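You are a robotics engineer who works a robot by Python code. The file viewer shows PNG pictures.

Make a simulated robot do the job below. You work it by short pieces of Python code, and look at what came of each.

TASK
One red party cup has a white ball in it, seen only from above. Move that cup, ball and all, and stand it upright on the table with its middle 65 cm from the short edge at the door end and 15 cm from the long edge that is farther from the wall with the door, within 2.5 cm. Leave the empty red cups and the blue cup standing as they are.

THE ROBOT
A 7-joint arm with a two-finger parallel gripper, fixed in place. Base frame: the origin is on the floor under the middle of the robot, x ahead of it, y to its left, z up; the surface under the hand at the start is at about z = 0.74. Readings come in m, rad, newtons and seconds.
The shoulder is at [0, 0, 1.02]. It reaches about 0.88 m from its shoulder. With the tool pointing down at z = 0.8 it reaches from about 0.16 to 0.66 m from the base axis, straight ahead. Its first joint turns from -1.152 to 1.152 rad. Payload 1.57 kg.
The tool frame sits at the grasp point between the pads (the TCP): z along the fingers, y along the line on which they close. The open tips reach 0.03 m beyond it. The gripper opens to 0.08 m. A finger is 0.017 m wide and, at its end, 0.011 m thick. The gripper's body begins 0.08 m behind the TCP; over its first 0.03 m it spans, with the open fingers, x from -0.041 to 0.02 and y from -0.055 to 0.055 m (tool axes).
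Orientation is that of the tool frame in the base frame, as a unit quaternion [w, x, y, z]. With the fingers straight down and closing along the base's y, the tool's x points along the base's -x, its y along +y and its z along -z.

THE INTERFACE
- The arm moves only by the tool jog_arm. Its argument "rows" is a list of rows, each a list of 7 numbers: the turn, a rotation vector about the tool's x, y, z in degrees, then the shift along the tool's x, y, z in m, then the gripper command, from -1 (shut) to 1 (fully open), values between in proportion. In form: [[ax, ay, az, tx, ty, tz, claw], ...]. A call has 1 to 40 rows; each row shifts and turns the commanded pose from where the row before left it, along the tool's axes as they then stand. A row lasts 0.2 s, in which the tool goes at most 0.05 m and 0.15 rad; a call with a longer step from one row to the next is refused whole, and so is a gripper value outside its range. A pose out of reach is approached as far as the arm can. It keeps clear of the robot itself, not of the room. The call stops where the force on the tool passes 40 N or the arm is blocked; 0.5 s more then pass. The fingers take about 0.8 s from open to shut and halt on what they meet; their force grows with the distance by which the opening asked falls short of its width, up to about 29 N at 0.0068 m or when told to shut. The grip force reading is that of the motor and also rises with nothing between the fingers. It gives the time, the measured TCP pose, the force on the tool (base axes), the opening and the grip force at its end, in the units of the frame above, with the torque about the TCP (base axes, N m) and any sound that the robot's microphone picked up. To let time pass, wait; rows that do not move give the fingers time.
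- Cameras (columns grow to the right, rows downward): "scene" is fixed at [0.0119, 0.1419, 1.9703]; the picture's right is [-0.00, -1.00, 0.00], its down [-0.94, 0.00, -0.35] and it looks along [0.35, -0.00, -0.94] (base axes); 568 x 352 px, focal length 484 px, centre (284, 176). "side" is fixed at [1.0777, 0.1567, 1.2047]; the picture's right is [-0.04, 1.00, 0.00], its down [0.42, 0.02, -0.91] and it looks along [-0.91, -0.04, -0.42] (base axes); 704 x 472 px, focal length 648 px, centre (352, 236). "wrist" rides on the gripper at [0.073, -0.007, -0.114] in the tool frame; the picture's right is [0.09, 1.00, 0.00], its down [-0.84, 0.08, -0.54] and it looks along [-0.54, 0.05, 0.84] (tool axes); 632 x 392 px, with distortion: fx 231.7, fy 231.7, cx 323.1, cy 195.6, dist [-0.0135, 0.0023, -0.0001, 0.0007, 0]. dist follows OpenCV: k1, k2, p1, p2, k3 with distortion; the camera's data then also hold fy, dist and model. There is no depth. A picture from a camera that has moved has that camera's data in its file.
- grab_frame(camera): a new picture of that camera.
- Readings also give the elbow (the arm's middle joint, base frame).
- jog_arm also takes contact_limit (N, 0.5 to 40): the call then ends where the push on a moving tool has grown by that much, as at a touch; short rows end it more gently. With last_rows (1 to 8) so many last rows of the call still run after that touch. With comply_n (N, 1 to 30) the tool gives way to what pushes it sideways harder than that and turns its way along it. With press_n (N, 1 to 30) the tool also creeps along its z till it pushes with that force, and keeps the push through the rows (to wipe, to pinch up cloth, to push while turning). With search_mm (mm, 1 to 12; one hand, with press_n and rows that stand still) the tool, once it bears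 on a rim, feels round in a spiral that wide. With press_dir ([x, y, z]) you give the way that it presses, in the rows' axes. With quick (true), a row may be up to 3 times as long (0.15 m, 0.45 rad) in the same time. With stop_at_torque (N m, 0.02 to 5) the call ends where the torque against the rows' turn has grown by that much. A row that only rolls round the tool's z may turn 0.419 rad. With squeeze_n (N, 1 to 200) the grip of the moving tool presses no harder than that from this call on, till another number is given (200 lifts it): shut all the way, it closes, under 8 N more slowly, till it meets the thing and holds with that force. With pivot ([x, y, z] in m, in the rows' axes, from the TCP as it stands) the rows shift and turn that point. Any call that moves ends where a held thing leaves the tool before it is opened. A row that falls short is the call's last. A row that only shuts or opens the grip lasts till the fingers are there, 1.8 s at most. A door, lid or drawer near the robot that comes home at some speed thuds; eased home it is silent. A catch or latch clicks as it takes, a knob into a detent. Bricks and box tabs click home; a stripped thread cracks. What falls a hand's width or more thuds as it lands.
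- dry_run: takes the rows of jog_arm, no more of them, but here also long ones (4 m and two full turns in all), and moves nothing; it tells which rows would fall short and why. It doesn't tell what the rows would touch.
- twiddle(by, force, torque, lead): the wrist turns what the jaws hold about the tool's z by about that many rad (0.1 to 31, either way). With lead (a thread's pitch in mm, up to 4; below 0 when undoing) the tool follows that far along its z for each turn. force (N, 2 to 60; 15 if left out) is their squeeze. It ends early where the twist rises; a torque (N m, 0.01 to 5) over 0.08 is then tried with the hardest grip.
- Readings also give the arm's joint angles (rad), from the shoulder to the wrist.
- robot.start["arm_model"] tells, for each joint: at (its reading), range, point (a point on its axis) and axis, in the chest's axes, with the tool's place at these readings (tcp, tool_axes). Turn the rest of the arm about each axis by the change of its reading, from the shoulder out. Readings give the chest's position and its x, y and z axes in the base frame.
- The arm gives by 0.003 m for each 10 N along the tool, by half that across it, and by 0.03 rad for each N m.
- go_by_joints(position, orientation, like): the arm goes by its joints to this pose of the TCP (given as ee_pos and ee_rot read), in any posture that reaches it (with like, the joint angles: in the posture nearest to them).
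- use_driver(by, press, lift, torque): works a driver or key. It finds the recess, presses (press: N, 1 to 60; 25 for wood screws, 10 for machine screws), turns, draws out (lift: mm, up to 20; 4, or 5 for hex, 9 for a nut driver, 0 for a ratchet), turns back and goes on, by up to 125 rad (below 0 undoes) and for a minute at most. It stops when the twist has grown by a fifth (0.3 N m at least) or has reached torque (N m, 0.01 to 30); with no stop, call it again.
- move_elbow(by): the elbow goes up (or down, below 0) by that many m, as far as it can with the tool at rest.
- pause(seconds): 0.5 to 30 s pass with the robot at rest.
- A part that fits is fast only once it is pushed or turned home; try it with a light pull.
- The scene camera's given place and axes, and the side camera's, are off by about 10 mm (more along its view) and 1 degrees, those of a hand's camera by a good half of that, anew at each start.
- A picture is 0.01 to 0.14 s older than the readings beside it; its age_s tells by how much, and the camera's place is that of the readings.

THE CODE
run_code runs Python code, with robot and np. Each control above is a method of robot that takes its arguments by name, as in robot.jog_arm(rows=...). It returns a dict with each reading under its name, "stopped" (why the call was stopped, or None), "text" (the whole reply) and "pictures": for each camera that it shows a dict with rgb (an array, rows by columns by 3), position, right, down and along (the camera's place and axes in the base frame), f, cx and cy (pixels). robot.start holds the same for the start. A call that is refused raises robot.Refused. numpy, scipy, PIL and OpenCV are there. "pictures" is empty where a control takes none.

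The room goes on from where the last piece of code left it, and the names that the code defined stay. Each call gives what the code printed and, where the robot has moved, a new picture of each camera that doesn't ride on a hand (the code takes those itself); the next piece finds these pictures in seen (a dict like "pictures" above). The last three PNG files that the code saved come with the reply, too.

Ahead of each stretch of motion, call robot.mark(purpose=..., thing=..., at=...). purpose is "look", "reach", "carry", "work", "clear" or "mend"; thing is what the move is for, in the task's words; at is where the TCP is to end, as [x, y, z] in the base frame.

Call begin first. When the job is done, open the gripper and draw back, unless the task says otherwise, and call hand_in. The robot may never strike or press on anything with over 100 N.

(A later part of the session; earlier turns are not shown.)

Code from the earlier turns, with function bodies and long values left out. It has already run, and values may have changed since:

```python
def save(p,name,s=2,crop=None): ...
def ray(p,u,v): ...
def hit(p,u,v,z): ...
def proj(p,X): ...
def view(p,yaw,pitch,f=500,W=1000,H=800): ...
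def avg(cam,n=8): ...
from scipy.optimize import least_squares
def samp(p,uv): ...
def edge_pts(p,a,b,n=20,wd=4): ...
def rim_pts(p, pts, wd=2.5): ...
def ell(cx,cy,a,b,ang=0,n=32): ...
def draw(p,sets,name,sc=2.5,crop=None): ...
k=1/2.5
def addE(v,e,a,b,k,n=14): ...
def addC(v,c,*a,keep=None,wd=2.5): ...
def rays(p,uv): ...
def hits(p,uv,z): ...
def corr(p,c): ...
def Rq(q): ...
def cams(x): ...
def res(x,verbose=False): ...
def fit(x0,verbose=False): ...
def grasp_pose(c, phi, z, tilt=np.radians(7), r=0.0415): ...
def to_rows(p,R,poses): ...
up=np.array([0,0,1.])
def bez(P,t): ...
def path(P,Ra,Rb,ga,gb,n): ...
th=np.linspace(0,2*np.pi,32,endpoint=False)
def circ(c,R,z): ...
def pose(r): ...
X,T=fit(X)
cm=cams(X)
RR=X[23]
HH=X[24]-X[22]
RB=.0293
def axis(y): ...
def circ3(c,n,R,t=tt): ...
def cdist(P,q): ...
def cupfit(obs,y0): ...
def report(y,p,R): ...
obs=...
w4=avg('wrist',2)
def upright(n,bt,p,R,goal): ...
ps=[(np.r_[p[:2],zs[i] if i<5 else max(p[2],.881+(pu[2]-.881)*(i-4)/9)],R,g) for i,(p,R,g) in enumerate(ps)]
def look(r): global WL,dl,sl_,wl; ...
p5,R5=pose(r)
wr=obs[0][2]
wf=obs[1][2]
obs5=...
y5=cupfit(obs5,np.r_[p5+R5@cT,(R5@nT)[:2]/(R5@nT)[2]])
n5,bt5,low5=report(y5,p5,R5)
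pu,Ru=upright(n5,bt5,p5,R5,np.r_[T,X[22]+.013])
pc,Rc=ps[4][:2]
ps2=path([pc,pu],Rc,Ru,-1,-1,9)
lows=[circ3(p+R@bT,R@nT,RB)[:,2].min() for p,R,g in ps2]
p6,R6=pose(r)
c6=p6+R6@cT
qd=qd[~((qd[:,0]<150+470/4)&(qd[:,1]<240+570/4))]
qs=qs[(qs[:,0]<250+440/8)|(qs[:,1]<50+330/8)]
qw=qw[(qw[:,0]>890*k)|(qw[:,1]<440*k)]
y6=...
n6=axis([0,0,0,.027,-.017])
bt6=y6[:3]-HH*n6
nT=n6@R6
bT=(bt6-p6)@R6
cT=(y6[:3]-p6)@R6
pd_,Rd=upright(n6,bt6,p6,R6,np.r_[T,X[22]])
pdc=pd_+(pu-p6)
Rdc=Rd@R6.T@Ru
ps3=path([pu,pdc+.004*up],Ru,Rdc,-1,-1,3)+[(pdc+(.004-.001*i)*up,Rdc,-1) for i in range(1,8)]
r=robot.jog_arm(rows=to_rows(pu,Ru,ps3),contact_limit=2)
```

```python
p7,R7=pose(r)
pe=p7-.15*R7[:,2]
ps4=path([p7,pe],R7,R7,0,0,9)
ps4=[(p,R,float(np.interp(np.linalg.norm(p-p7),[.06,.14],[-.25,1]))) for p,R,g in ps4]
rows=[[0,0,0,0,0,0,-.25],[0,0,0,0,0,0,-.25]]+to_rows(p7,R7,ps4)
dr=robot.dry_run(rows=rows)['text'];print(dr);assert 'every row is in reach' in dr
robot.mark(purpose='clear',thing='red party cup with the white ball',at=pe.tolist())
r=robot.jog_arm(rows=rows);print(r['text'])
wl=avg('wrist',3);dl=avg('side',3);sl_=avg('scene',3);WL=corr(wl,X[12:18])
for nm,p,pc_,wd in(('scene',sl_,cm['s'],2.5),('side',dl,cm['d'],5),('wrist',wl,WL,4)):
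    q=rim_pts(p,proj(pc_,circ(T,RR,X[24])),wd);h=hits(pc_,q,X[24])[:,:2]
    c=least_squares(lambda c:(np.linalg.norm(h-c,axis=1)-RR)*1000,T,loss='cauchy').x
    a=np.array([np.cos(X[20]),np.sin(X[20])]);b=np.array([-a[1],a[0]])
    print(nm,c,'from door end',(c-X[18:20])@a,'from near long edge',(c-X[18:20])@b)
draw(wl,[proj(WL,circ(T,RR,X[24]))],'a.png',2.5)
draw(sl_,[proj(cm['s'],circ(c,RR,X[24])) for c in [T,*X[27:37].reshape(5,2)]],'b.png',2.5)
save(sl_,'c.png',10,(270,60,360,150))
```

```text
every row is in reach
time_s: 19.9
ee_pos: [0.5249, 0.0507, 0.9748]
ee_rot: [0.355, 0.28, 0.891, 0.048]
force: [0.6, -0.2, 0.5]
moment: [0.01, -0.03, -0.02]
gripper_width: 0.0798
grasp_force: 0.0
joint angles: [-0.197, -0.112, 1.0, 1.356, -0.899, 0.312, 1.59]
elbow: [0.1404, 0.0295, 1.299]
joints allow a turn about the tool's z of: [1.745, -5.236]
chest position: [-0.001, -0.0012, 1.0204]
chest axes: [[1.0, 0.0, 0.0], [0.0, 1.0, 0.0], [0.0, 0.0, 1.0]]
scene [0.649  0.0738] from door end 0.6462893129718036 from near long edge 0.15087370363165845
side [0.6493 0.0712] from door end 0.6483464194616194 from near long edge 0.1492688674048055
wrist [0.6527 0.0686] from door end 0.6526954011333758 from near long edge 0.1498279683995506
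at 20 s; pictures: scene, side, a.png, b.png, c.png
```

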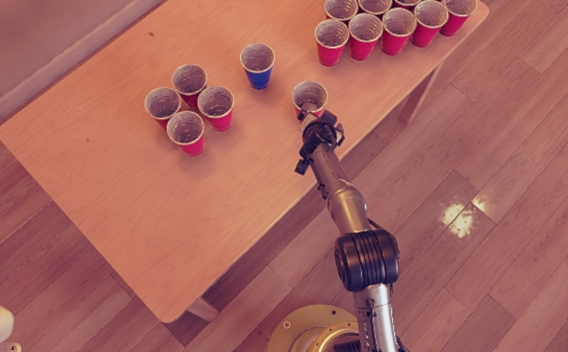

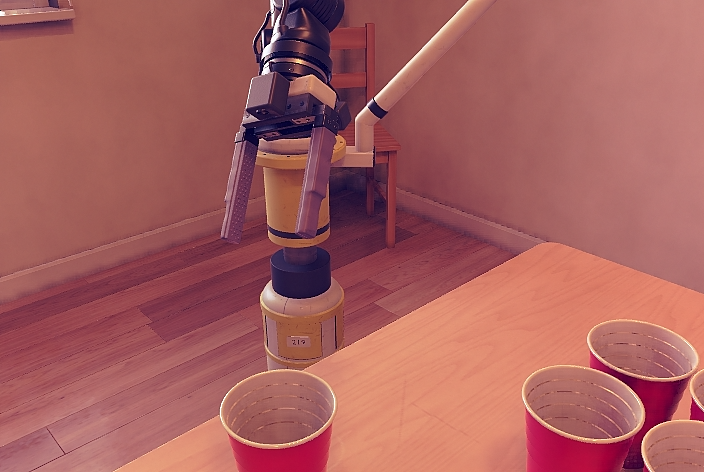

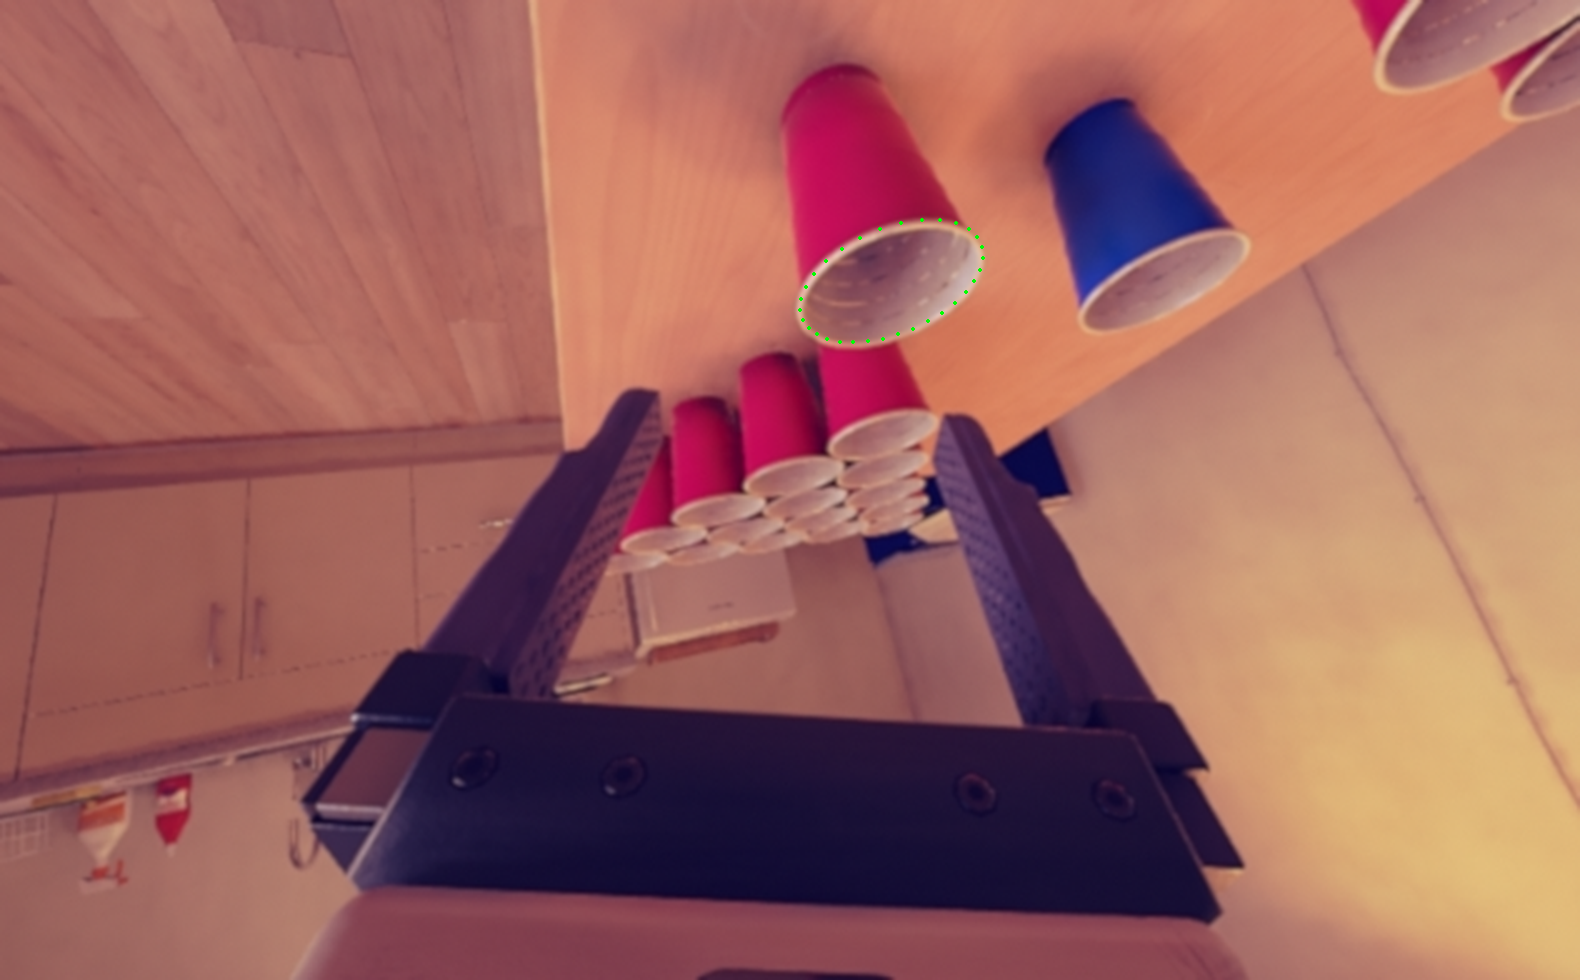

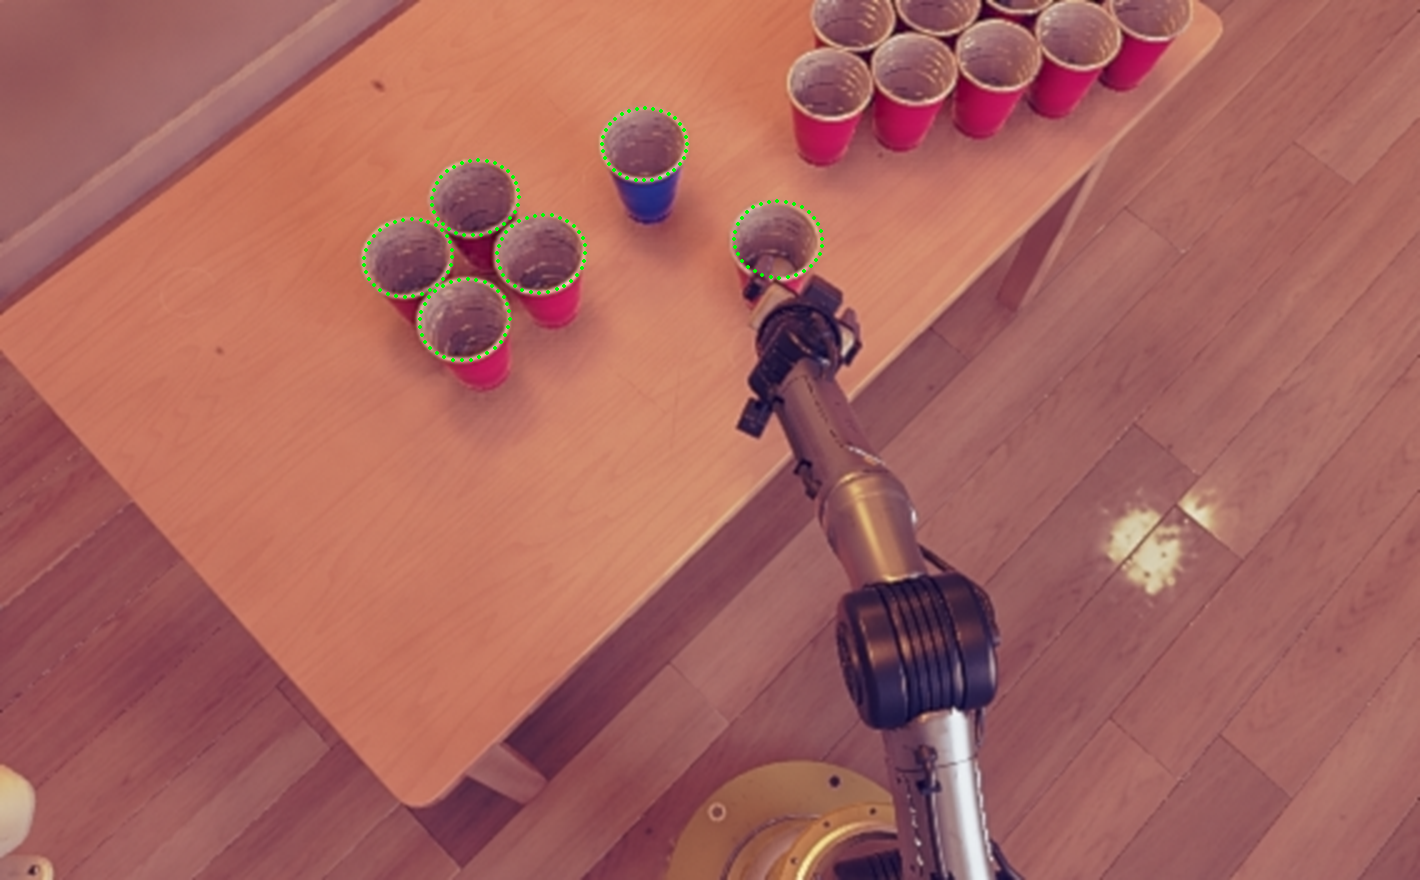

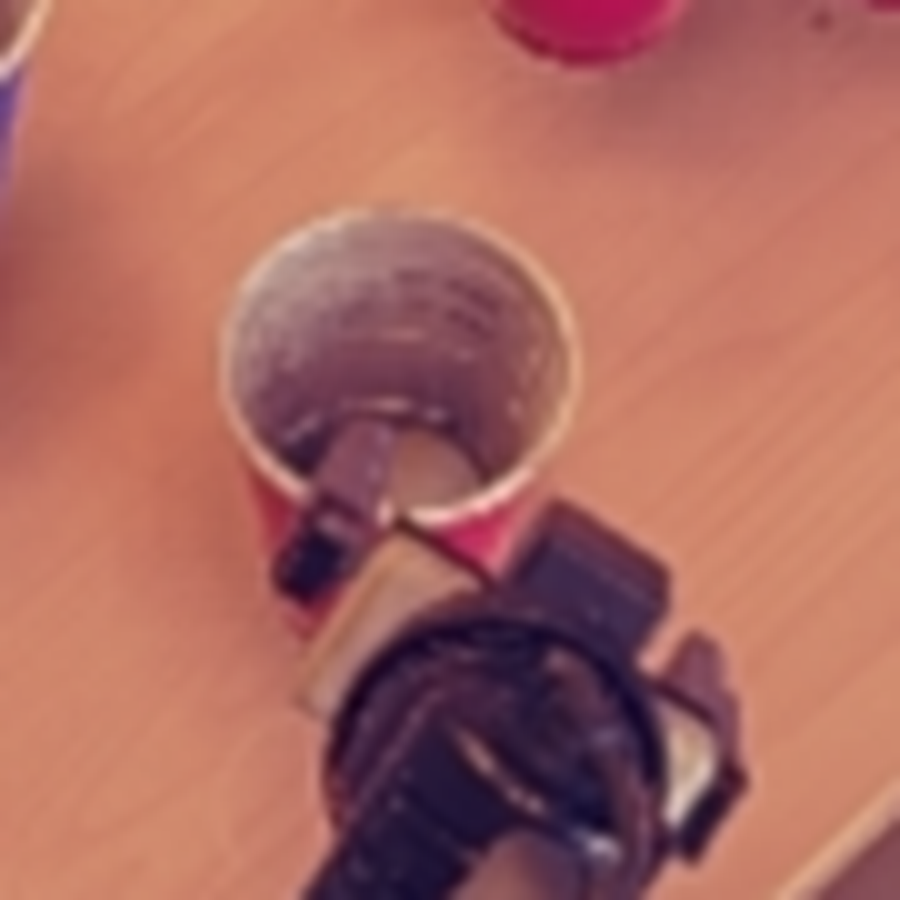

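Request:
hand_in()

```text
Handed in.
```

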